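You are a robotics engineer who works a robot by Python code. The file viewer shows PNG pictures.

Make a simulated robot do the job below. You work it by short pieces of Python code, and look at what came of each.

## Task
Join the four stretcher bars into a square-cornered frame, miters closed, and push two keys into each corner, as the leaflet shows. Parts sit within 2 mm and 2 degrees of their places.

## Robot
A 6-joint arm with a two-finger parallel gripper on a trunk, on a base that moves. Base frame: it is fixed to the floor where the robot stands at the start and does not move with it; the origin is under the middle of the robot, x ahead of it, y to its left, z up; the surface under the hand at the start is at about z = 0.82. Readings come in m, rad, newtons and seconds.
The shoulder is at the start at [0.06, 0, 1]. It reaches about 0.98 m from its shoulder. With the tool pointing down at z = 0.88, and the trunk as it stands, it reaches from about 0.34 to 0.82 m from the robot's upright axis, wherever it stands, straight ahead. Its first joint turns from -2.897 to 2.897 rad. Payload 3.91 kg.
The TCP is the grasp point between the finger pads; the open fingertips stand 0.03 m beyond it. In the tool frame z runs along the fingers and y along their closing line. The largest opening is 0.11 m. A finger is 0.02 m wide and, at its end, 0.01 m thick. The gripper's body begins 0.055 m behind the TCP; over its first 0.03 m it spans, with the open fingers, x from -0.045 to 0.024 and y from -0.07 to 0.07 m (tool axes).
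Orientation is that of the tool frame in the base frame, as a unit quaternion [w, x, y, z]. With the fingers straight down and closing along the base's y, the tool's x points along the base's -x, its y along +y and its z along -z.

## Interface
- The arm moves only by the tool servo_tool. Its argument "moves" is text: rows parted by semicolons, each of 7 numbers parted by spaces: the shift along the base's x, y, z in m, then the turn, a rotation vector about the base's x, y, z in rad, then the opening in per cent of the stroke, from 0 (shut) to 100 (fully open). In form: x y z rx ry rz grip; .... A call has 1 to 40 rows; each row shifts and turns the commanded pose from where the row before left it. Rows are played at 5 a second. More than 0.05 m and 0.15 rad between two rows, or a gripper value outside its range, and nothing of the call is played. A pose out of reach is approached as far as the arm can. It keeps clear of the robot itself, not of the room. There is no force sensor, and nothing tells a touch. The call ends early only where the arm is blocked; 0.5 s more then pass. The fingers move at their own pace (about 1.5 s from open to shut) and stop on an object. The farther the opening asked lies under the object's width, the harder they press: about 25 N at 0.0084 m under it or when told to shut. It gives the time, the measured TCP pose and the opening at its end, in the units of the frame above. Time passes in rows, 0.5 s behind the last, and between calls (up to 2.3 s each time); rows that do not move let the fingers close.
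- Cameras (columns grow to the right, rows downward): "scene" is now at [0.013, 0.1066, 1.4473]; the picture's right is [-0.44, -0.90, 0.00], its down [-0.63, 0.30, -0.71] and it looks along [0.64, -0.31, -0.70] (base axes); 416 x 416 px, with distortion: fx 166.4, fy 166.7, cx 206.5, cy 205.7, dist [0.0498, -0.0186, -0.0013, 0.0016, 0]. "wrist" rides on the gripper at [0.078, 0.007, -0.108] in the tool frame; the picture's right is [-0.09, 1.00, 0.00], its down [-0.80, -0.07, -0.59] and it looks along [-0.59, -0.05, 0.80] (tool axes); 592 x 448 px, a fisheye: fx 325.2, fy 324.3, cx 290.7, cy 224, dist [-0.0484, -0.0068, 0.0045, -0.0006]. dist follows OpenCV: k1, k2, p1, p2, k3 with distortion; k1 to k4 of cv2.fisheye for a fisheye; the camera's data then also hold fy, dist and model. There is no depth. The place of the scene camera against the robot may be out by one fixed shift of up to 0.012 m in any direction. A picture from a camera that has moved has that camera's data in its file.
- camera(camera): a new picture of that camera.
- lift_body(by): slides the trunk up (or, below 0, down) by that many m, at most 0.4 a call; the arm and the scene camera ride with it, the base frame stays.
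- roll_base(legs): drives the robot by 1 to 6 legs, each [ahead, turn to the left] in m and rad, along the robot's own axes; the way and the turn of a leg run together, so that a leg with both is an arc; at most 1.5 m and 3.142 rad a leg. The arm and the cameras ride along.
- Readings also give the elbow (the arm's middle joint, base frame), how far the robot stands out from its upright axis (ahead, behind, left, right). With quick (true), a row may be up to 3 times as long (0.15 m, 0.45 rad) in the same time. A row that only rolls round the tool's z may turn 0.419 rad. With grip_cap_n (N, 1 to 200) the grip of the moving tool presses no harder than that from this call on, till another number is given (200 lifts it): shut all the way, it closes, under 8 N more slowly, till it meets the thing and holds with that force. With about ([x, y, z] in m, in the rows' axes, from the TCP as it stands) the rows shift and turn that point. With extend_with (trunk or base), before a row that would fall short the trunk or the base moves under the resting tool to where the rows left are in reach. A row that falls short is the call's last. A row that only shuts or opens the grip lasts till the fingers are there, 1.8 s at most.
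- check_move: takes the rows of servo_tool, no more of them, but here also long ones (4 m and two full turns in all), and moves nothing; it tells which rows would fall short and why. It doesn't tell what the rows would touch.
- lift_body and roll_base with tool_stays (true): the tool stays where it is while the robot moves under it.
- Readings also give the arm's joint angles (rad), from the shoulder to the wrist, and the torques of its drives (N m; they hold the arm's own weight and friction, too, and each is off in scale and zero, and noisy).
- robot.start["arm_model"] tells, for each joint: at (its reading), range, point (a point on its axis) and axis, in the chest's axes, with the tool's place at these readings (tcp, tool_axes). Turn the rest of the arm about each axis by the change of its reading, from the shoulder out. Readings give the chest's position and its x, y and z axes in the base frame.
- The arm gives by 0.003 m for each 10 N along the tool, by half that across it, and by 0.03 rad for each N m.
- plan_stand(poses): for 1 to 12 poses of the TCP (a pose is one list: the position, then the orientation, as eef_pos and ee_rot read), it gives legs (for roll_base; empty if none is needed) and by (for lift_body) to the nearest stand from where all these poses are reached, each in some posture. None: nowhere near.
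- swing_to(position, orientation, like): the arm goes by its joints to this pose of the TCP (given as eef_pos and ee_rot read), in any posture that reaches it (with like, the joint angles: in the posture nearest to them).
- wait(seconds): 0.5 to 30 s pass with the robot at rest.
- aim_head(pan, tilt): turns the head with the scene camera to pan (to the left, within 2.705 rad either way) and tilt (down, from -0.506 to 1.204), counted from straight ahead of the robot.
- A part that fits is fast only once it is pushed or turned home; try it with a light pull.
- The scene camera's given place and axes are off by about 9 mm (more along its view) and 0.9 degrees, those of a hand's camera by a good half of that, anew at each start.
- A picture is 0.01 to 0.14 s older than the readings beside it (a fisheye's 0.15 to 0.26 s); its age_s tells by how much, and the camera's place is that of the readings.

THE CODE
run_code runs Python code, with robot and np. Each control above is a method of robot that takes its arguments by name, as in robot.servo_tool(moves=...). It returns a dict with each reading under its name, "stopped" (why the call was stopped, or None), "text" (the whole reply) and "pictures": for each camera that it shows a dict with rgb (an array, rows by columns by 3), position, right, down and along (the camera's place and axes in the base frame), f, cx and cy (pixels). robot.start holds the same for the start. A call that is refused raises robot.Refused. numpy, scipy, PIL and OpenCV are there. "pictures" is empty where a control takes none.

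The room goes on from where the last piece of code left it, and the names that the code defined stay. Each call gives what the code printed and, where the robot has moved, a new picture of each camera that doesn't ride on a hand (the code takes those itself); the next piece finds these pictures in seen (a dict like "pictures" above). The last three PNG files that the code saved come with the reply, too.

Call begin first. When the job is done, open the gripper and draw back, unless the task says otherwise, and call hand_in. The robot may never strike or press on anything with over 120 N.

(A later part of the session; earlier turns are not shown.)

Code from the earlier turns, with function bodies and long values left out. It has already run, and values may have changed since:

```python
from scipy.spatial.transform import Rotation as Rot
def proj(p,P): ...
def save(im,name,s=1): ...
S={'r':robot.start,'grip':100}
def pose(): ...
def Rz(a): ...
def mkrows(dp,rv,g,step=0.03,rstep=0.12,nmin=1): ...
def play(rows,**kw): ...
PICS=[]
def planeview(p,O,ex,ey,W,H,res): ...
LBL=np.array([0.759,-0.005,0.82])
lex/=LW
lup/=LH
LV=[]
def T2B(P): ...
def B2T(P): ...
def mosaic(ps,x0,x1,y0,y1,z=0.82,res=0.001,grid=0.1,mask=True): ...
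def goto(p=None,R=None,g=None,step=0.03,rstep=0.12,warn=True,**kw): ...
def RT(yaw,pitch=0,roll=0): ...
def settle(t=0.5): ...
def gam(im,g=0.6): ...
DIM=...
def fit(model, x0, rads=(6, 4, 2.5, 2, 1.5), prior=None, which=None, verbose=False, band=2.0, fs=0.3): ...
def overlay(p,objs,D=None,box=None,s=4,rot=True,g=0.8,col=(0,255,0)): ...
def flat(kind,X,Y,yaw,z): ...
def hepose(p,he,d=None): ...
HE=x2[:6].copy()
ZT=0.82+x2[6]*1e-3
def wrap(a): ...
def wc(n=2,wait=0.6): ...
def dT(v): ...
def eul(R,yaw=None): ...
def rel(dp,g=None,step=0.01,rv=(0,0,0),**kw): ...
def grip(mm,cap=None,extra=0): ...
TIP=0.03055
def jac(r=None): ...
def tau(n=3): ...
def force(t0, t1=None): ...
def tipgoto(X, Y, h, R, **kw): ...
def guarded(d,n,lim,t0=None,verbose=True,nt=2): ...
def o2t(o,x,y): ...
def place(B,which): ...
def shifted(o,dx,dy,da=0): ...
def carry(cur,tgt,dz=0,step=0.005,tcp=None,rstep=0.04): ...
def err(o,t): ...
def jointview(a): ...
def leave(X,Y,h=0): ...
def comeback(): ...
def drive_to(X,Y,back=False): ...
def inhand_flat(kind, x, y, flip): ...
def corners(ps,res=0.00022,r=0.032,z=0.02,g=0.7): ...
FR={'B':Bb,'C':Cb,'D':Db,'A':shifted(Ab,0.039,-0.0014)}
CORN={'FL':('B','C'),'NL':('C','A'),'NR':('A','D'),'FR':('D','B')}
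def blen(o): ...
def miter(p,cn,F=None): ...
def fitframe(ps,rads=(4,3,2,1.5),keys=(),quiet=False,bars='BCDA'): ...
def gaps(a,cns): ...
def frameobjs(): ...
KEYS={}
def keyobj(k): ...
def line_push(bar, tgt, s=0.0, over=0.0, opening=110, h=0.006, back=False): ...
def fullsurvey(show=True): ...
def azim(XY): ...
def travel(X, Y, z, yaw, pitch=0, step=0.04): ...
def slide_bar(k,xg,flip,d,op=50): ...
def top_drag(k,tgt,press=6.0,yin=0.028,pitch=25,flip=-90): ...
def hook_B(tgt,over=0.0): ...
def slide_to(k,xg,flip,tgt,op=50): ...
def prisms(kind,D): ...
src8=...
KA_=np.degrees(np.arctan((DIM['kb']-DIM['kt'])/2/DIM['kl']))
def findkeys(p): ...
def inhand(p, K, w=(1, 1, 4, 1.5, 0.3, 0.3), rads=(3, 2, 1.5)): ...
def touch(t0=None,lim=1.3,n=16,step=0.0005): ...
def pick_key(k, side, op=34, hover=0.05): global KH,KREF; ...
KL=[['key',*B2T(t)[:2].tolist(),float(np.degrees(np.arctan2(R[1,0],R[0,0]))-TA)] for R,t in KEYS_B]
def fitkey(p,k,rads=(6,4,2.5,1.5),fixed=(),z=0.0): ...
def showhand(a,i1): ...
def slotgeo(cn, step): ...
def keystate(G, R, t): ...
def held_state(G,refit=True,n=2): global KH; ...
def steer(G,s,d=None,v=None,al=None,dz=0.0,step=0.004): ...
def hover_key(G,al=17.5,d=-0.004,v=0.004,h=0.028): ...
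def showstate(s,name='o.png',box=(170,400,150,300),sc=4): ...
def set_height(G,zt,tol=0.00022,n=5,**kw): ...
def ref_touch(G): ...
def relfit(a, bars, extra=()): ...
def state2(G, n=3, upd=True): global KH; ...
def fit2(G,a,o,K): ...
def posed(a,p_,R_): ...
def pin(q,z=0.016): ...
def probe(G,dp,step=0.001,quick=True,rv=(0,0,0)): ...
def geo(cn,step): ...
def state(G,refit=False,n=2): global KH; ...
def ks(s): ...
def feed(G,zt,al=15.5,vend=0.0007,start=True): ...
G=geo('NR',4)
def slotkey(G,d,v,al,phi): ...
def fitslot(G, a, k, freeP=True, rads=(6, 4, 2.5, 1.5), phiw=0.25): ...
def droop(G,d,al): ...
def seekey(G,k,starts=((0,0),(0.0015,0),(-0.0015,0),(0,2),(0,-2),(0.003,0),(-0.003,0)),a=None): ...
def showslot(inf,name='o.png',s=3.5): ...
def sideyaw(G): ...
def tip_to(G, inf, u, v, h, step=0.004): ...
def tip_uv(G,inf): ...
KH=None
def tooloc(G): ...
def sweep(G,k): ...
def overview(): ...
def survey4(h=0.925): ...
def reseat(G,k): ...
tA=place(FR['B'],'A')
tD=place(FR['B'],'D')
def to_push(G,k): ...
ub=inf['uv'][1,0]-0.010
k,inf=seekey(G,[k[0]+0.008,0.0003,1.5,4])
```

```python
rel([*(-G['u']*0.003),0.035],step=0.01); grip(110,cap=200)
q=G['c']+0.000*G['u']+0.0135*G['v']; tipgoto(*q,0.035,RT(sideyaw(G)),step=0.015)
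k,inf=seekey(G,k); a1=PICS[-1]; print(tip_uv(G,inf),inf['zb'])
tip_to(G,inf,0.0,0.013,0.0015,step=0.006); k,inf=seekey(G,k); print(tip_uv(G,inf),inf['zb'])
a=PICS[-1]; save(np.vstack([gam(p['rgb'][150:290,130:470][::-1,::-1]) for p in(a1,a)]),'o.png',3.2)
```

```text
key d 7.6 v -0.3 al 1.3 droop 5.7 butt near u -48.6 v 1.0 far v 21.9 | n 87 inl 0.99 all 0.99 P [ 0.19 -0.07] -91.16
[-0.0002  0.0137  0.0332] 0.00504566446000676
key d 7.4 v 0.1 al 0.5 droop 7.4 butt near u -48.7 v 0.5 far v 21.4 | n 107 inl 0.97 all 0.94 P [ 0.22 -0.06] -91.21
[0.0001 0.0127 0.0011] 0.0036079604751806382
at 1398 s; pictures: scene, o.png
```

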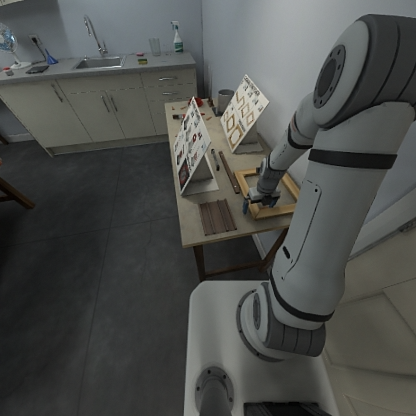

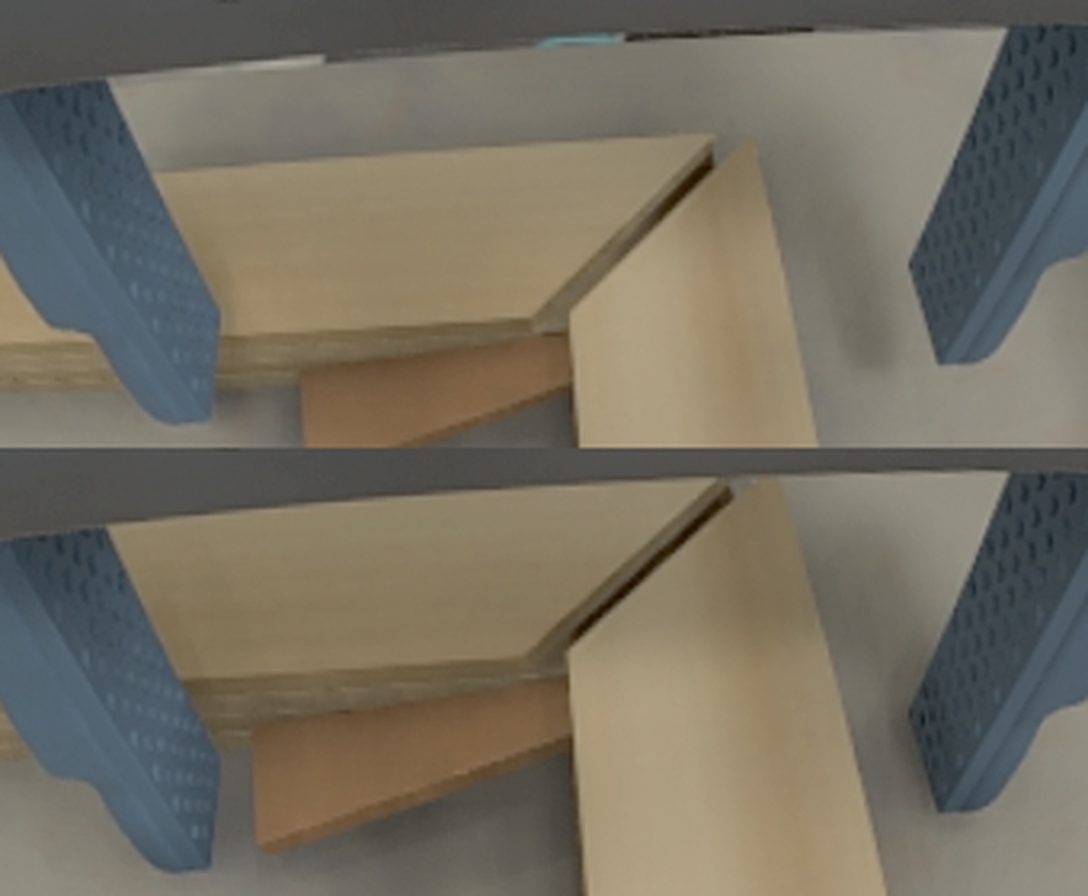

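```python
def watch(G,k,inf,moves):
    I=[]
    for du,dv,dz in moves:
        rel([*(G['u']*du*1e-3+G['v']*dv*1e-3),dz*1e-3],step=0.0005)
        a=wc(2); k,inf=fitslot(G,a,k,rads=(5,3,2,1.3),phiw=0.1); s=keystate(G,*inf['objs'][4][1:]); inf['uv']=s['uv']; t=tip_uv(G,inf); KEYS[(G['cn'],G['step'])]=inf['objs'][4]
        print('pad u %.1f v %.1f h %.1f | butt u %.1f z %.1f d %.1f al %.1f v %.1f | Pyaw %.2f Ppos %.1f inl %.2f'%((t[0]-a['open']/2)*1e3,t[1]*1e3,t[2]*1e3,s['uv'][1,0]*1e3,s['zb']*1e3,k[0]*1e3,k[2],k[1]*1e3,FR[G['P']][3],G['c']@G['u']*1e3,inf['kinl']))
        I.append(gam(a['rgb'][160:260,200:430][::-1,::-1]))
    return k,inf,I
k,inf,I=watch(G,k,inf,[(5.8,0,0),(0.7,0,1.2),(0.7,0,1.2),(0.7,0,1.2),(0.7,0,1.2)])
save(np.vstack([np.hstack(I[1:3]),np.hstack(I[3:5])]),'o.png',2.5)
```

```text
pad u -48.6 v 13.5 h 1.9 | butt u -49.6 z 6.3 d 6.8 al 1.9 v -0.1 | Pyaw -91.40 Ppos -673.2 inl 0.98
pad u -48.7 v 12.6 h 2.6 | butt u -50.3 z 8.9 d 6.1 al 3.5 v -0.2 | Pyaw -91.35 Ppos -672.7 inl 1.00
pad u -49.1 v 13.1 h 3.6 | butt u -50.8 z 11.0 d 5.4 al 5.1 v -0.3 | Pyaw -91.76 Ppos -670.8 inl 1.00
pad u -48.6 v 13.5 h 5.3 | butt u -51.2 z 11.4 d 5.0 al 5.4 v -0.1 | Pyaw -91.94 Ppos -670.4 inl 1.00
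pad u -48.6 v 13.4 h 5.9 | butt u -51.4 z 11.9 d 4.8 al 5.7 v -0.2 | Pyaw -91.85 Ppos -670.3 inl 1.00
at 1407 s; pictures: scene, o.png
```

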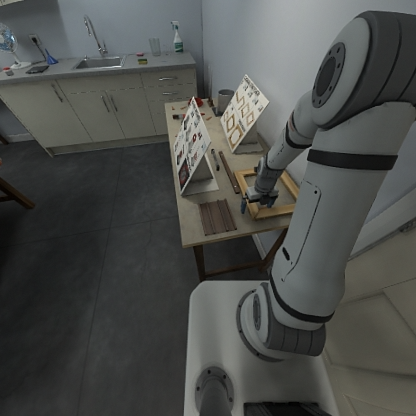

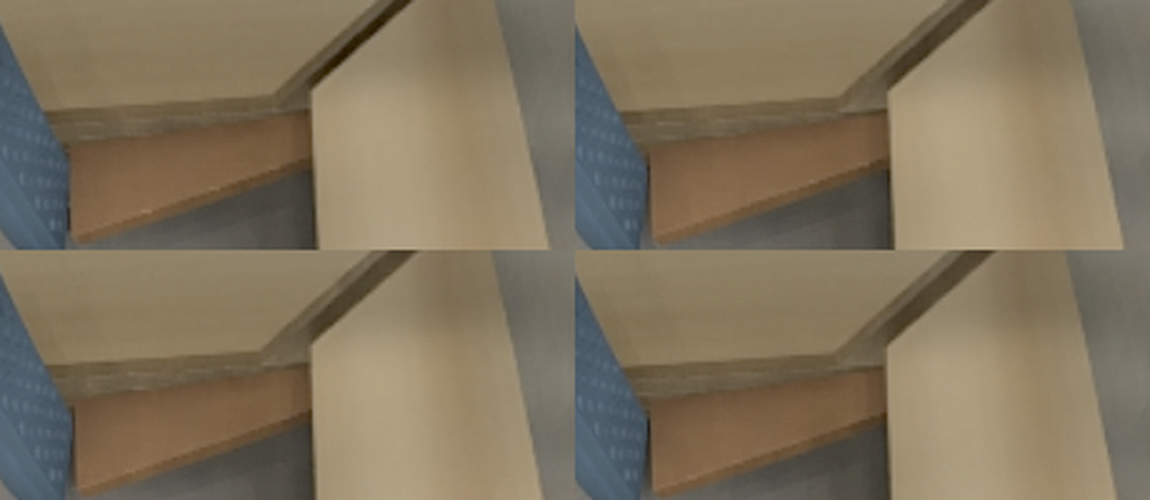

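```python
def roll_about(G,deg,pivot_u,steps=2):
    # turn about the v direction through the point pivot_u ahead of the TCP at fingertip level; deg>0 lifts the rear finger
    ax=-np.cross(np.r_[G['u'],0],[0,0,1.]); rv=ax*np.radians(deg); c=np.r_[G['u']*pivot_u,-0.026]
    dp=c-Rot.from_rotvec(rv).as_matrix()@c
    return play([list(T2B(dp)/steps)+list(T2B(rv)/steps)+[S['grip']]]*steps)
tip_to(G,inf,-0.0053,0.013,0.0059,step=0.003); k=[0.0074,0.0001,0.5,7.4]; k,inf=seekey(G,k); tip_to(G,inf,-0.0053,0.0128,0.0016,step=0.002)
print(grip(73,cap=2,extra=8)); I=[gam(wc()['rgb'][160:260,170:420][::-1,::-1])]
for i in range(5):
    roll_about(G,1.0,0.043); r=settle(1.0); print(i+1,r['opening']); I.append(gam(wc()['rgb'][160:260,170:420][::-1,::-1]))
    if r['opening']<0.0745: break
save(np.vstack([np.hstack([I[0],I[len(I)//2]]),np.hstack([I[-2],I[-1]])]),'o.png',2.4)
```

```text
key d 7.5 v 0.1 al 0.2 droop 6.8 butt near u -48.7 v 0.3 far v 21.2 | n 106 inl 0.99 all 0.97 P [ 0.39 -0.1 ] -91.96
0.0838
1 0.0835
2 0.0787
3 0.0759
4 0.0725
at 1429 s; pictures: scene, o.png
```

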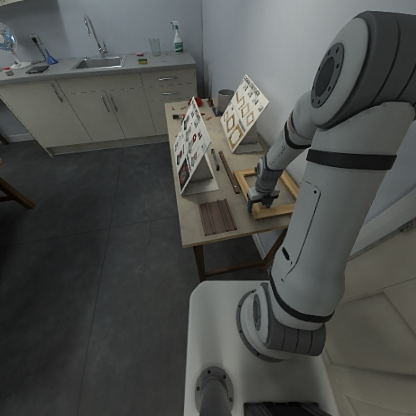

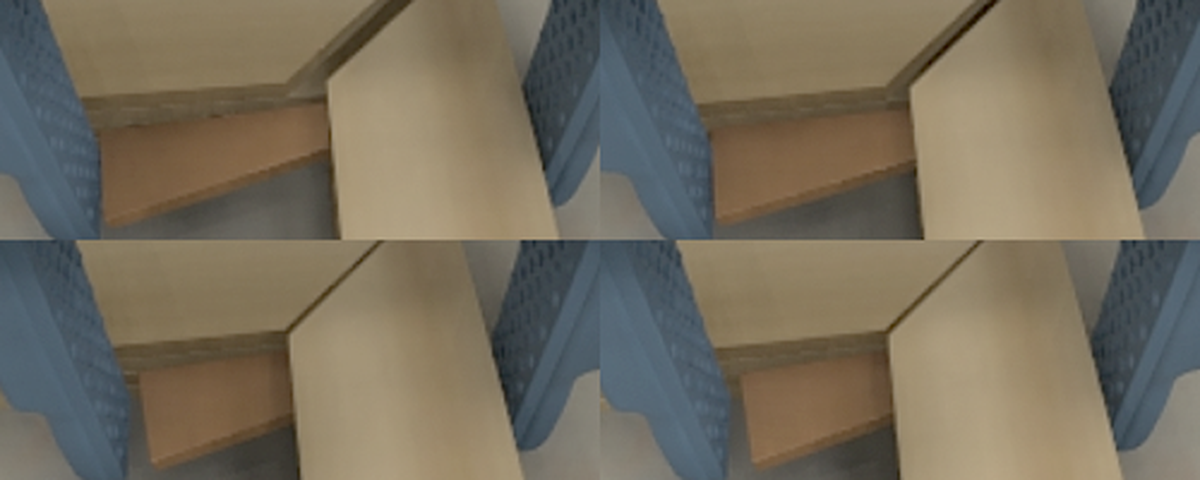

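```python
grip(92,cap=200); roll_about(G,-4.0,0.0,steps=4); rel([0,0,0.004]); FR['A']=shifted(place(FR['B'],'A'),-0.002,0); G.update(slotgeo('NR',4))
k,inf=seekey(G,[0.0236,0.0001,0.2,2.0]); print(tip_uv(G,inf),inf['zb']); showslot(inf,s=4)
```

```text
key d 26.1 v -0.2 al 1.5 droop 3.2 butt near u -30.3 v 1.3 far v 22.1 | n 67 inl 1.00 all 0.99 P [1.48 0.27] -89.82
[0.0038 0.0129 0.0071] 0.008158256443673295
at 1432 s; pictures: scene, o.png
```

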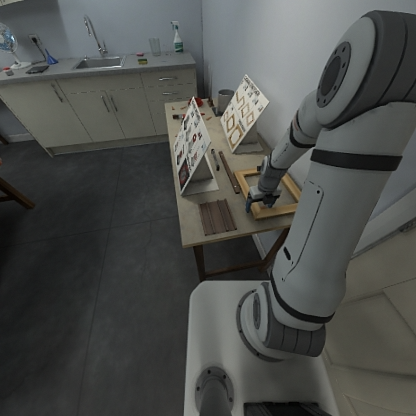

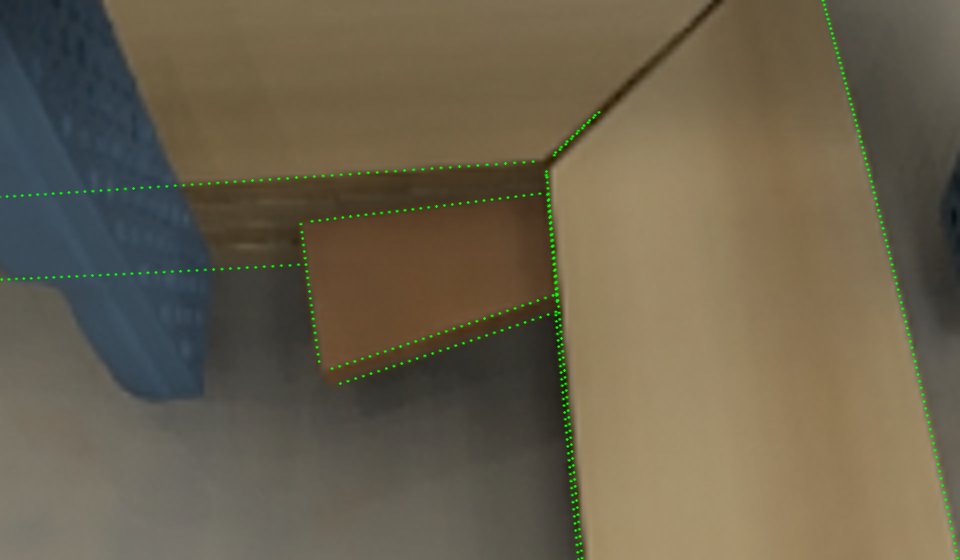

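```python
rel([0,0,0.04],step=0.015)
ps,inf=fullsurvey(show=False); G=geo('NR',4); print('mouth',G['mouth'])
x=LV[2]; T=LBL+lex*0.32+lup*0.085; q=hepose(x,HE)
im=planeview(q,T-lex*0.07+lup*0.04,lex,-lup,0.16,0.125,0.000125); save(im,'o.png')
save(corners(inf['ps'],r=0.05,res=0.0003),'o2.png')
```

```text
n 3288 med 0.08 inl 0.98 B [ 0.8949 -0.4815 89.9203] {'C': [1.11, 0.41, -0.07], 'D': [-0.18, -0.98, 0.1], 'A': [-0.26, -1.55, 0.46]} gaps {'FL': 0.16, 'NL': 0.64, 'NR': 1.14, 'FR': 0.22} ax {'B': [0.7, -0.5], 'C': [0.3, -0.2], 'D': [-0.1, 0.0], 'A': [-0.2, 0.2]}
mouth 0.015348772123335025
at 1455 s; pictures: scene, o.png, o2.png
```

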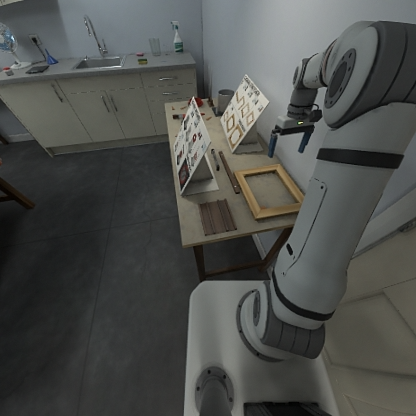

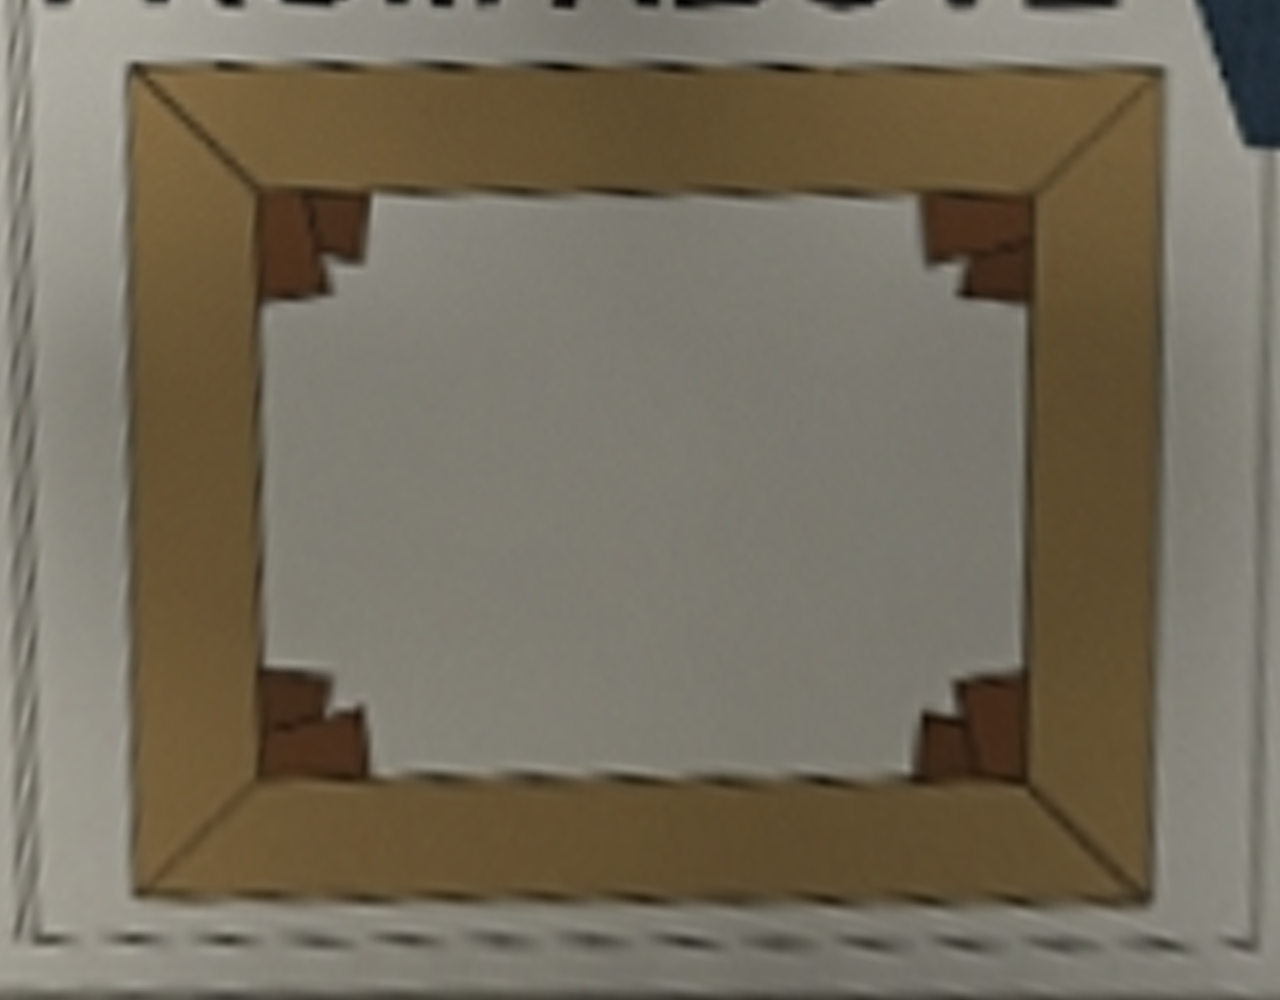

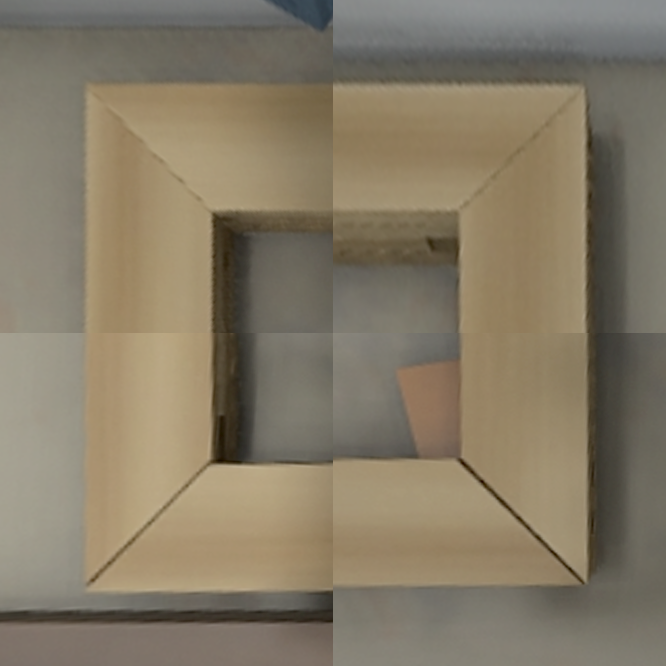

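```python
src12=r'''
KP={}
def cornerviews(cn,h=0.035):
    G=geo(cn,4); m=G['c']-0.015*G['u']+0.015*G['v']; ps=[]; p=B2T(pose()[0])
    if p[2]<0.89: goto(T2B([p[0],p[1],0.9]))
    grip(110,cap=200)
    for f in (G['u'],-G['v']):
        yaw=wrap(np.degrees(np.arctan2(f[1],f[0]))); q=m-f*0.022; pit=10
        if abs(wrap(azim(q)-yaw))>168: yaw=wrap(yaw+(12 if wrap(azim(q)-yaw)>0 else -12))
        travel(*q,0.92,yaw); tipgoto(*q,h,RT(yaw,pit),step=0.015); ps.append(wc(3)); goto(T2B([*q,0.92]),RT(yaw))
    return ps
def fitcorner(cn,ps,rads=(5,3,2,1.3),quiet=False):
    # the two bars of this corner (sideways and turn), its keys and the tool poses
    names=[n for n in KP if n[0]==cn]; ka,kb=CORN[cn]; F0={k:list(v) for k,v in FR.items()}; kk=[q for n,q in KEYS.items() if n[0]!=cn]; m=len(ps); nk=len(names)
    def build(x):
        for i,b in enumerate((ka,kb)): o=F0[b]; FR[b]=[o[0],*o2t(o,0,x[2*i]*1e-3).tolist(),o[3]+x[2*i+1]]
        ks_=[]; kp=[]
        for j,n in enumerate(names):
            k=KP[n]; k2=[k[0]+x[4+4*j]*1e-3,k[1]+x[5+4*j]*1e-3,k[2]+x[6+4*j],k[3]+x[7+4*j]]; kp.append(k2); ks_.append(slotkey(slotgeo(*n),*k2))
        objs=[flat(*FR[b],ZT) for b in 'BCDA']+ks_+kk; FR.update(F0); return objs,kp
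    def model(x): return [hepose(p,HE,x[4+4*nk+6*i:10+4*nk+6*i]) for i,p in enumerate(ps)],build(x)[0],DIM
    W_=np.r_[[1,4,1,4],[.05,.2,.05,.1]*nk,[2,2,.6,.3,.3,.3]*m]
    x,inf=fit(model,np.zeros(len(W_)),rads=rads,prior=lambda x:x*W_,which=range(4+nk)); objs,kp=build(x); inf['ps'],inf['objs'],_=model(x); inf['kp']={}
    for j,n in enumerate(names):
        r=np.concatenate([np.abs(rl[M[0]==4+j]) for rl,M in zip(inf['rl'],inf['M']) if M is not None]); k=kp[j]; KP[n]=k; KEYS[n]=slotkey(slotgeo(*n),*k); s=keystate(slotgeo(*n),*KEYS[n][1:]); inf['kp'][n]=s
        if not quiet: print(n,'out %.1f (d %.1f) v %.1f/%.1f al %.1f droop %.1f'%(-s['uv'][1,0]*1e3,k[0]*1e3,k[1]*1e3,s['uv'][1,1]*1e3,k[2],k[3]),'n',len(r),'inl %.2f'%(r<0.5).mean(),'sd',inf['sd'][4+4*j:8+4*j].round(2),'bars',x[:4].round(2))
    return inf
def showcorner(cn,inf,name='o.png',s=3):
    G=geo(cn,4); ims=[]
    for p in inf['ps']:
        u,v=proj(p,T2B([*(G['c']-0.014*G['u']+0.014*G['v']),ZT+0.01])).astype(int); u=np.clip(u,80,511); v=np.clip(v,60,387)
        ims.append(overlay(p,inf['objs'],box=(u-80,u+80,v-60,v+60),s=s,g=0.65))
    save(np.hstack(ims),name)
'''
exec(src12)
KP[('NR',4)]=k; cv=cornerviews('NR'); inf=fitcorner('NR',cv); showcorner('NR',inf,s=4)
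```

```text
('NR', 4) out 31.0 (d 25.5) v 0.2/2.0 al 1.8 droop 1.6 n 77 inl 1.00 sd [0.23 0.35 0.45 0.46] bars [-0.27 -0.06  0.21  0.04]
at 1470 s; pictures: scene, o.png
```

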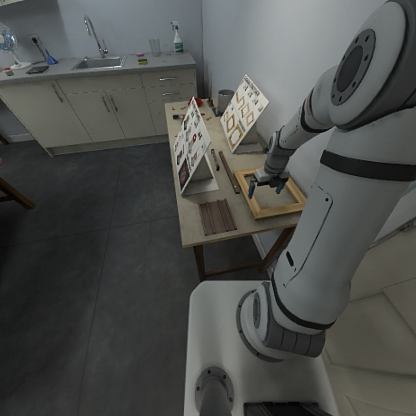

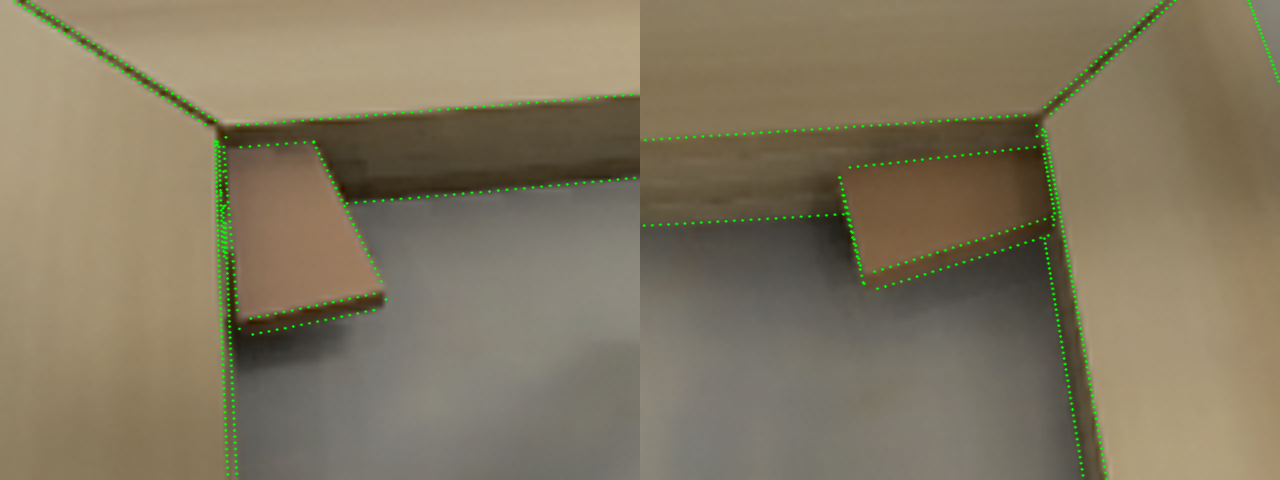

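```python
def setkey(G,k): KP[(G['cn'],G['step'])]=list(k); KEYS[(G['cn'],G['step'])]=slotkey(slotgeo(G['cn'],G['step']),*k)
def farv(k,u): # distance of the key's slanted side from the guide bar at u
    a=np.radians(k[2]+2*KA_); th=np.radians(k[2]+KA_); return k[1]+DIM['kt']*np.cos(th)+(k[0]+DIM['kt']*np.sin(th)-u)*np.tan(a)
def look(G,k,**kw):
    k,inf=seekey(G,k,**kw); KP[(G['cn'],G['step'])]=list(k); return k,inf
G=geo('NR',4); k=KP[('NR',4)]; grip(110,cap=200); q=G['c']-0.069*G['u']+0.034*G['v']
travel(*q,0.92,sideyaw(G)); tipgoto(*q,0.03,RT(sideyaw(G)),step=0.015); inf=tooloc(G); tip_to(G,inf,-0.0695,0.034,0.006,step=0.008)
k,inf=look(G,k); print(tip_uv(G,inf),farv(k,-0.0145),farv([k[0],0,0,0],-0.0145))
ve=farv([k[0],0,0,0],-0.0145)+0.010+0.0002
tip_to(G,inf,-0.0695,ve,0.006,step=0.001); inf=tooloc(G); print(tip_uv(G,inf))
tip_to(G,inf,-0.0735,ve,0.006,step=0.0008); inf=tooloc(G); print(tip_uv(G,inf))
tip_to(G,inf,-0.0735,0.036,0.007,step=0.003); tip_to(G,inf,-0.003,0.04,0.03,step=0.01) if False else rel([0,0,0.025])
inf=tooloc(G); tip_to(G,inf,-0.012,0.02,0.035,step=0.015); k,inf=look(G,[k[0]-0.002,0,0.5,2]); showslot(inf,s=3)
```

```text
key d 25.7 v -0.2 al 1.9 droop 2.1 butt near u -30.8 v 1.7 far v 22.5 | n 51 inl 1.00 all 1.00 P [0.05 0.01] -89.70
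[-0.0694  0.0341  0.0063] 0.01888411864687073 0.017553817555908416
[-0.0698  0.0279  0.0062]
[-0.0734  0.028   0.0063]
key d 24.5 v -0.0 al -0.5 droop 2.7 butt near u -32.0 v -0.6 far v 20.4 | n 44 inl 0.98 all 0.95 P [ 0.26 -0.18] -89.88
at 1484 s; pictures: scene, o.png
```

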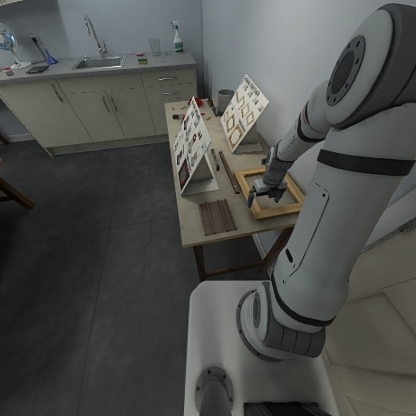

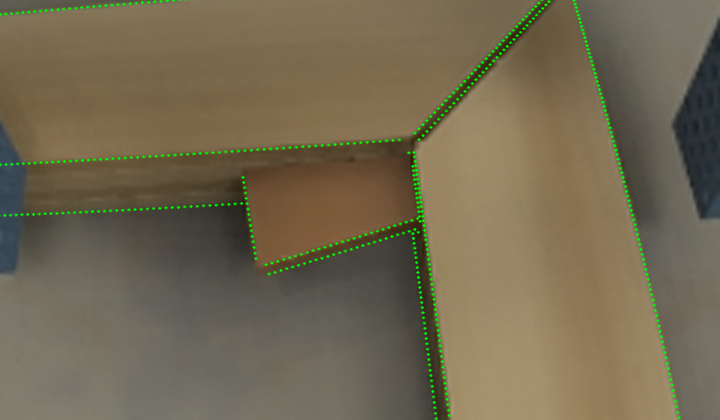

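```python
def hook(G,k,pull,uh=-0.0145):
    h=(DIM['z2'] if G['up'] else DIM['z1'])-0.004; h=max(h,0.0015); grip(110,cap=200); u0=uh-0.055; q=G['c']+u0*G['u']+0.034*G['v']
    if abs(wrap(eul(pose()[1])[2]-sideyaw(G)))>3: travel(*q,0.92,sideyaw(G))
    tipgoto(*q,0.03,RT(sideyaw(G)),step=0.015); inf=tooloc(G); tip_to(G,inf,u0,0.034,h,step=0.008); inf=tooloc(G)
    ve=farv([k[0],0,0,0],uh)+0.010; tip_to(G,inf,u0,ve,h,step=0.001); inf=tooloc(G); t=tip_uv(G,inf)
    tip_to(G,inf,u0-pull-0.0008,ve-0.0001,h,step=0.0008); tip_to(G,inf,u0-pull-0.0008,0.036,h,step=0.003); rel([0,0,0.028])
    inf=tooloc(G); tip_to(G,inf,-0.012,0.02,0.035,step=0.015); return look(G,[k[0]-pull,0,0.2,2.3])
k,inf=hook(G,k,0.002)
def refresh_keys():
    for n,k_ in KP.items(): KEYS[n]=slotkey(slotgeo(*n),*k_)
rel([0,0,0.03]); tA=place(FR['B'],'A'); tD=place(FR['B'],'D')
slide_to('A',0.020,180,shifted(tA,-0.0003,0,-0.1),op=48); refresh_keys()
line_push('D',tD,s=-0.02,over=-0.0004); FR['D']=shifted(tD,0,-0.0004); refresh_keys()
ps,inf=fullsurvey(); refresh_keys()
```

```text
key d 23.6 v -0.6 al -0.1 droop 2.2 butt near u -32.8 v -0.6 far v 20.3 | n 44 inl 0.98 all 0.92 P [ 0.43 -0.47] -90.00
A 0.0378 [ 0.   1.4 -2.4] [ 0.1  0.9 -1.8]
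push D from -3.89 da 0.34 n 207 F [-0.3  0.3  0.4]
n 3263 med 0.08 inl 0.99 B [ 0.8948 -0.4812 89.9124] {'C': [0.85, 0.13, -0.05], 'D': [-0.03, -1.0, 0.15], 'A': [-0.17, -0.6, 0.44]} gaps {'FL': 0.17, 'NL': 0.28, 'NR': 0.65, 'FR': 0.16} ax {'B': [0.7, -0.4], 'C': [0.2, -0.1], 'D': [-0.0, 0.0], 'A': [-0.2, 0.1]}
at 1540 s; pictures: scene, o.png
```

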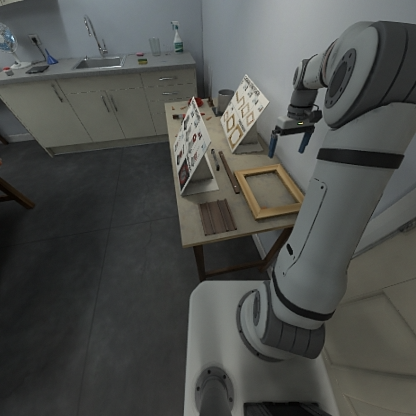

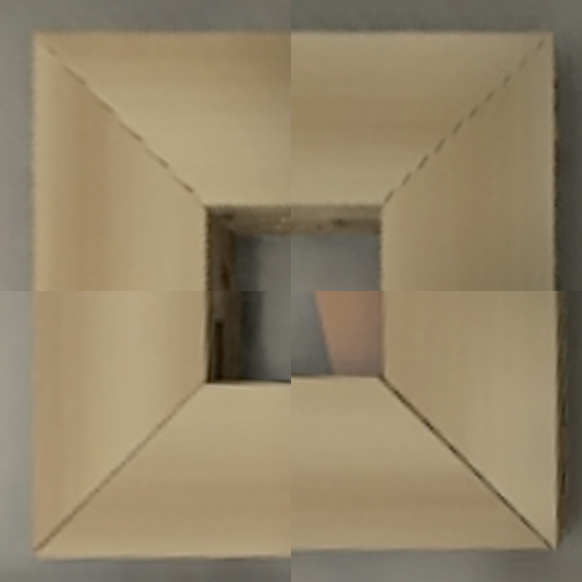

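```python
src8=src8.replace("+0.0008*Rz(yaw)","-0.0012*Rz(yaw)"); _fk=fitkey; exec(src8); _fitkey=fitkey; fitkey=_fk
def fetch(k,side,stand,hover=0.05):
    leave(*stand); grip(110,cap=200); yaw=wrap(k[3]-side*KA_); travel(k[1],k[2],0.99,yaw); a=wc()
    c=[q for q in findkeys(a) if np.hypot(q[1]-k[1],q[2]-k[2])<0.015]; assert c,findkeys(a)
    a,b,i1=pick_key(c[0],side,hover=hover); showhand(a,i1); return i1
i1=fetch(KL[0],+1,(-0.1,0.45))
```

```text
at [-0.105  0.451  0.083]
key [ 0.3928  0.5262 97.7532] 74 1.0
adj [0.27 1.02] 7.65 [ 0.05  0.02 -0.1 ]
adj [0.17 0.02] 7.6 [ 0.06  0.01 -0.09]
touch [ 0.2  0.2 -2.1] width 0.0199 butt in tool [-0.8   0.03 30.35] yaw 7.17
ref [ 0.01  0.   -0.   -0.01 -0.23  0.06] after lift [ 0.01 -0.08  0.   -0.    0.22 -0.02] 48 1.0 0.0199
at 1595 s; pictures: scene, o.png
```

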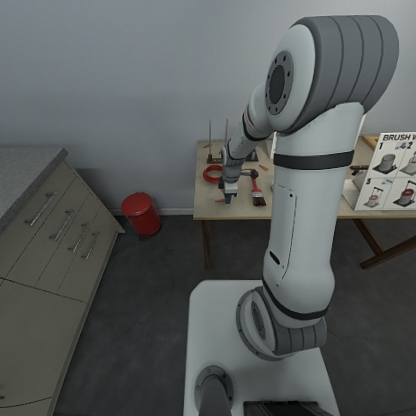

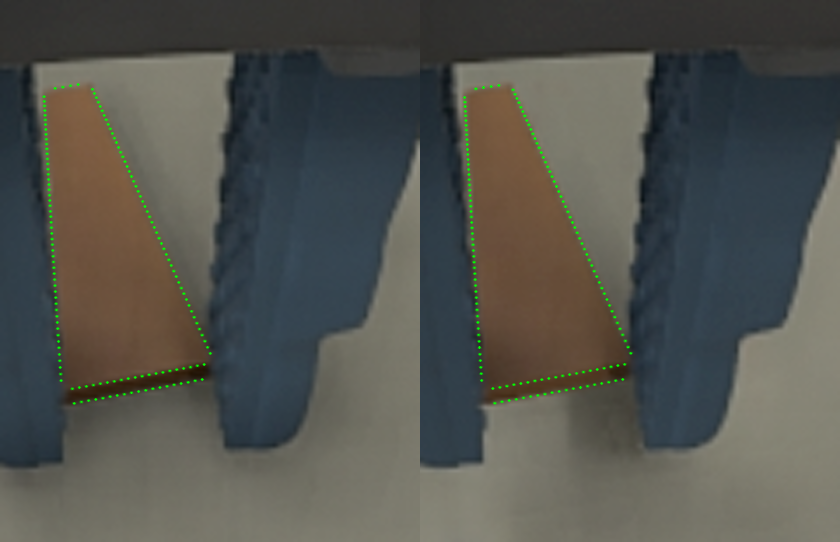

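```python
src13=r'''
def insert_key(G,al=14.0,back=-0.004):
    global KH
    th=np.radians(al+KA_); lead=DIM['kt']*np.sin(th); vb=0.003+(-back)*0.12
    hover_key(G,al=al,d=back-lead,v=vb); s=state(G,refit=True); print('hover',ks(s),s['ii']['x'].round(2),'inl %.2f'%s['inf']['inl']); assert s['inf']['inl']>0.9 and s['ii']['inl']>0.9
    steer(G,s,d=back-lead,v=vb,al=al,dz=0.003-s['zb'],step=0.006); s=state(G)
    if s['zb']>0.002: steer(G,s,dz=0.0015-s['zb'])
    F=touch(); grip(0,cap=2.5,extra=4); s=state(G,refit=True,n=3); print('touch',F.round(1),ks(s),s['ii']['x'].round(2))
    zt=(DIM['z2'] if G['up'] else DIM['z1'])+0.00055+s['zt']-0.00008
    if back<-0.01 and not G['up']:
        rel([0,0,0.002]); s=state(G); steer(G,s,d=-0.003-lead,v=0.0032,dz=0.0015-s['zt'],step=0.002); s=state(G); print('under',ks(s))
    rel([0,0,zt-s['zt']+0.0004],step=0.002)
    return feed(G,zt,al=al,vend=0.0006)
def release_key(G,s):
    global KH
    rel([0,0,-0.001],step=0.0004); s=state(G); k=[s['d'],s['v'],s['al'],6.5]; print('before release',ks(s))
    grip(24.0,extra=2); rel([*(G['v']*0.0004),0.006],step=0.002); rel([0,0,0.026],step=0.01); KH=None
    return look(G,k)
'''
exec(src13)
comeback(); G=geo('FL',4); print(G['mouth']); s,ok=insert_key(G); showstate(s,box=(200,380,150,300),sc=3.5)
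```

```text
at [ 0.516 -1.032 78.75 ]
0.013432342648358169
hover dfar -3.0 v 1.9 al 13.8 z 27.15/27.54 Pyaw 89.95 [ 0.02  0.1  -0.   -0.    0.25 -0.42] inl 0.99
touch [ 0.  -0.2 -1.3] dfar -4.7 v 3.9 al 13.8 z 0.43/0.64 Pyaw 89.96 [-0.04 -0.06 -0.   -0.   -0.15  0.08]
start dfar -1.2 v 3.2 al 14.3 z 10.47/10.67 Pyaw 89.90 dend 9.8
(2.6 v1.8 z10.40 P0.13) (4.1 v1.7 z10.17 P0.11) (6.6 v1.8 z10.56 P0.07) (9.2 v0.1 z9.96 P0.06) (10.1 v0.2 z10.67 P0.01)
end dfar 10.1 v 0.2 al 14.3 z 10.67/10.90 Pyaw 89.91 inl 0.97
at 1659 s; pictures: scene, o.png
```

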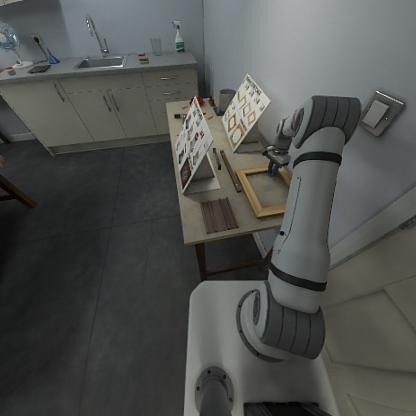

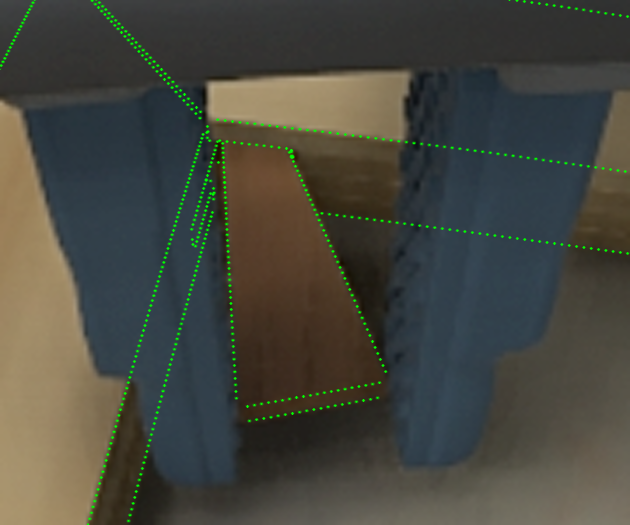

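```python
src14=r'''
def face_to(G,inf,yaw,u,v,h,step=0.004,move=True):
    tip=B2T(inf['pt']+inf['Rt'][:,2]*TIP); q=G['c']+u*G['u']+v*G['v']; da=wrap(yaw-eul(inf['Rt'])[2])
    rows=mkrows(T2B([*(q-tip[:2]),ZT+h-tip[2]]),[0,0,np.radians(da)],S['grip'],step)
    inf['pt']=T2B([*q,ZT+h])-inf['Rt'][:,2]*TIP; inf['Rt']=Rz(da)@inf['Rt']
    if move: play(rows)
    return rows
def yaw_ok(G,q,yaw): return abs(wrap(azim(q)-yaw))<169
def sweep(G,k,op=40):
    yaw=sideyaw(G); a=np.radians(k[2]); uc=k[0]-(0.0539*np.cos(a)-0.02085*np.sin(a)); vc=k[1]+0.0539*np.sin(a)+0.02085*np.cos(a); off=op/2e3+0.005
    u1=k[0]+0.0026-0.0539; h0=0.0012; h1=0.0035 if G['up'] else 0.0017
    p=B2T(pose()[0]); goto(T2B([p[0],p[1],0.91])); grip(op,cap=200); q=G['c']+(uc-off)*G['u']+(vc+0.016)*G['v']
    travel(*q,0.91,yaw); tipgoto(*q,0.028,RT(yaw),step=0.015); inf=tooloc(G)
    face_to(G,inf,yaw,uc-off,vc+0.015,0.004,step=0.008); k2,inf=look(G,k); face_to(G,inf,yaw,uc-off,vc+0.013,h0,step=0.003); inf=tooloc(G)
    rows=face_to(G,inf,yaw,uc-off,vc+0.0105,h0,step=0.002,move=False)+face_to(G,inf,yaw,(uc+u1)/2-0.0004-off,(vc+0.0215)/2+0.010,(h0+h1)/2,step=0.002,move=False)+face_to(G,inf,yaw,u1-off,0.0320,h1,step=0.002,move=False)
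    play(rows); inf=tooloc(G); t=tip_uv(G,inf); print('swept',(t*1e3).round(1))
    if t[1]>0.0316: face_to(G,inf,yaw,t[0],0.0311,t[2],step=0.0005)
    face_to(G,inf,yaw,t[0],0.036,t[2]+0.001,step=0.002); rel([0,0,0.026]); inf=tooloc(G); face_to(G,inf,yaw,-0.03,0.02,0.032,step=0.012)
    grip(90); return look(G,[k[0]+0.002,0.0002,0.5,6.5])
'''
exec(src14)
k,inf=release_key(G,s); y0=FR['B'][3]
k,inf=sweep(G,k); showslot(inf,s=3)
```

```text
before release dfar 10.1 v 0.4 al 14.3 z 10.01/10.30 Pyaw 89.98
key d 8.9 v 1.9 al 14.7 droop 7.0 butt near u -45.4 v 16.2 far v 35.8 | n 43 inl 0.93 all 0.76 P [1.62 0.3 ] 90.28
key d 7.6 v -0.0 al 13.7 droop 5.1 butt near u -47.2 v 13.4 far v 33.1 | n 20 inl 1.00 all 0.93 P [-0.09 -0.49] 89.66
swept [-67.9  31.    3.6]
key d 11.1 v 3.7 al 0.6 droop 7.6 butt near u -45.0 v 4.3 far v 25.1 | n 78 inl 0.97 all 0.76 P [ 2.43 -0.55] 89.43
at 1682 s; pictures: scene, o.png
```

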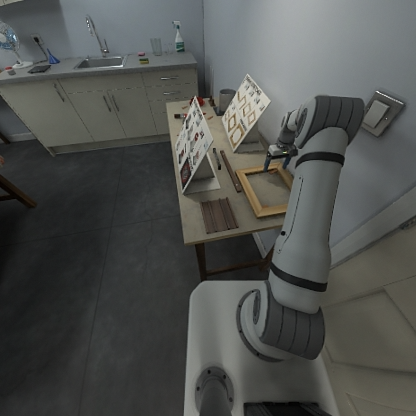

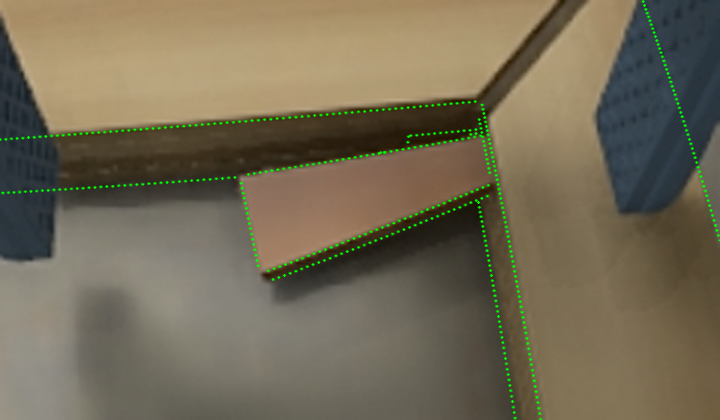

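```python
rel([0,0,0.04],step=0.02)
FR['B']=['long',0.8948,-0.4812,89.91]; FR['C']=place(FR['B'],'C'); FR['C']=shifted(FR['C'],-0.0008,0.002,0.8); KP[('FL',4)]=[0.009,0.004,0.5,7]; refresh_keys()
po=overview(); fitframe(po,rads=(6,4,2.5),keys=list(KEYS.values()),quiet=True); inf=fitframe(po,rads=(2.5,1.5),keys=list(KEYS.values()))
save(mosaic(inf['ps'][1:],0.62,0.91,-0.65,-0.31,z=ZT+0.02,res=0.0006,grid=0.05,mask=False),'o.png')
```

```text
n 1146 med 0.11 inl 0.98 B [ 0.895  -0.4811 89.826 ] {'C': [1.66, -3.05, 1.05], 'D': [0.04, -1.62, 0.23], 'A': [0.52, -0.85, 0.53]} gaps {'FL': 3.4, 'NL': 0.82, 'NR': 0.53, 'FR': 0.15} ax {'B': [1.0, -0.7], 'C': [-0.7, 0.6], 'D': [-0.1, 0.2], 'A': [-0.4, 0.4]}
at 1691 s; pictures: scene, o.png
```

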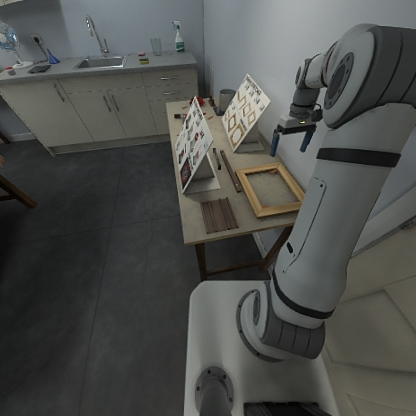

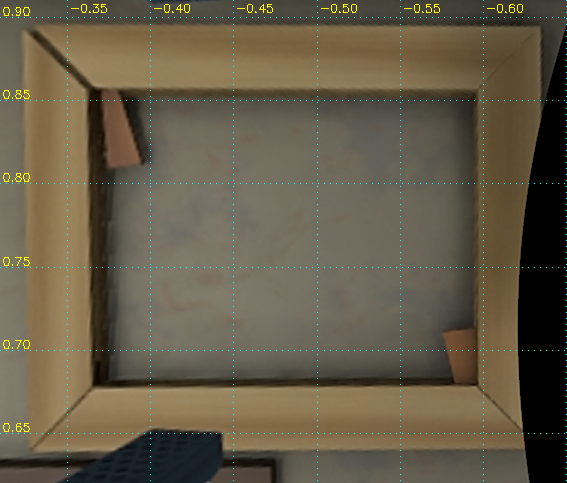

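```python
tC=place(FR['B'],'C'); line_push('C',tC,s=-0.01,over=-0.0001); FR['C']=shifted(tC,-0.0008,0); KP[('FL',4)]=[0.009,0.0005,0.5,7]; refresh_keys()
src15=r'''
def to_behind(G,k,op=70):
    yaw=wrap(G['ang']); vo=0.0022+0.010+op/2e3; ub=k[0]-0.0564; p=B2T(pose()[0])
    if p[2]<0.9: goto(T2B([p[0],p[1],0.91]))
    grip(op,cap=200); q=G['c']+(ub-0.017)*G['u']+(vo+0.003)*G['v']; travel(*q,0.91,yaw); tipgoto(*q,0.026,RT(yaw),step=0.015)
    k,inf=look(G,k); ub=inf['uv'][1,0]; face_to(G,inf,yaw,ub-0.0145,vo+0.001,0.003,step=0.008); G['vo']=vo
    return look(G,k)
def stroke(G,k,inf,path,step=0.003,retreat=0.004):
    # path: (advance beyond the key's end, fingertip height); the first point is reached slowly
    yaw=wrap(G['ang']); uv=inf['uv']; vo=G['vo']; ub=uv[1,0]+max(0,0.0022-uv[1,1])*np.tan(np.radians(k[2]+KA_))-0.010
    face_to(G,inf,yaw,ub+path[0][0]*1e-3,vo,path[0][1]*1e-3,step=0.001); rows=[]
    for x,h in path[1:]: rows+=face_to(G,inf,yaw,ub+x*1e-3,vo,h*1e-3,step=step*1.45,move=False)
    play(rows); c0=G['c']@G['u']; rel([*(-G['u']*retreat),0],step=0.002)
    return look(G,[k[0]+path[-1][0]*1e-3,k[1],k[2],k[3]],starts=((0,0),(-0.002,0),(0.002,0),(-0.004,0),(-0.006,0),(-0.009,0),(-0.012,0)))
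'''
exec(src15)
G=geo('FL',4); k,inf=to_behind(G,KP[('FL',4)]); print(tip_uv(G,inf),inf['zb']); showslot(inf,s=3)
```

```text
push C from -6.72 da -0.17 n 265 F [ 0.  -0.2 -0.9]
key d 12.1 v -0.5 al 1.6 droop 6.8 butt near u -44.0 v 1.1 far v 21.9 | n 27 inl 1.00 all 0.93 P [-0.7   0.08] 89.91
key d 9.6 v 0.0 al 1.8 droop 5.7 butt near u -46.6 v 1.8 far v 22.6 | n 31 inl 1.00 all 1.00 P [ 0.39 -0.17] 89.74
[-0.0586  0.0471  0.0027] 0.005249682189201632
at 1713 s; pictures: scene, o.png
```

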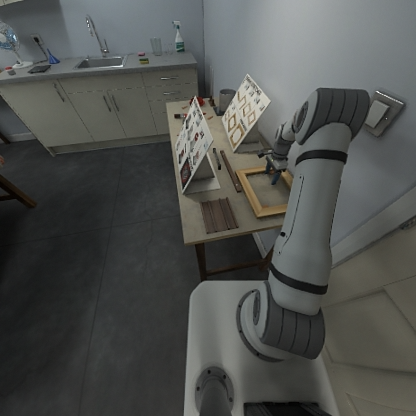

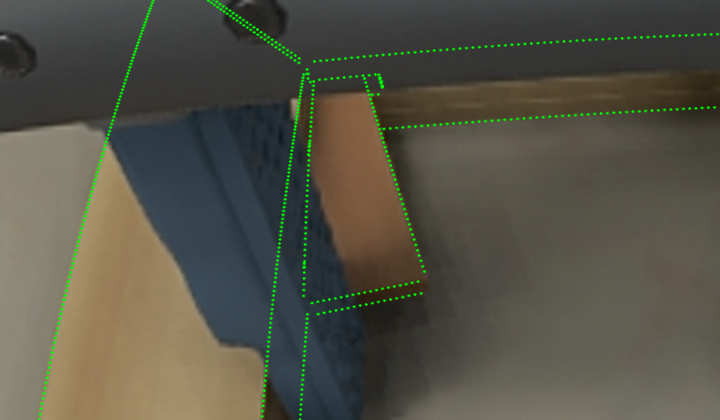

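```python
B0=list(FR['B'])
k,inf=stroke(G,k,inf,[(-1.6,1.0),(1.4,4.4),(4.4,6.8),(7.9,8.3),(11.4,9.0)]); print(tip_uv(G,inf),err(FR['B'],B0)); showslot(inf,s=3)
```

```text
key d 13.7 v 0.3 al -0.1 droop 2.9 butt near u -42.8 v 0.1 far v 21.0 | n 30 inl 1.00 all 0.99 P [-3.96 -1.5 ] 88.23
[-0.0569  0.048   0.0088] [ 0.   -3.96 -1.5 ]
at 1717 s; pictures: scene, o.png
```

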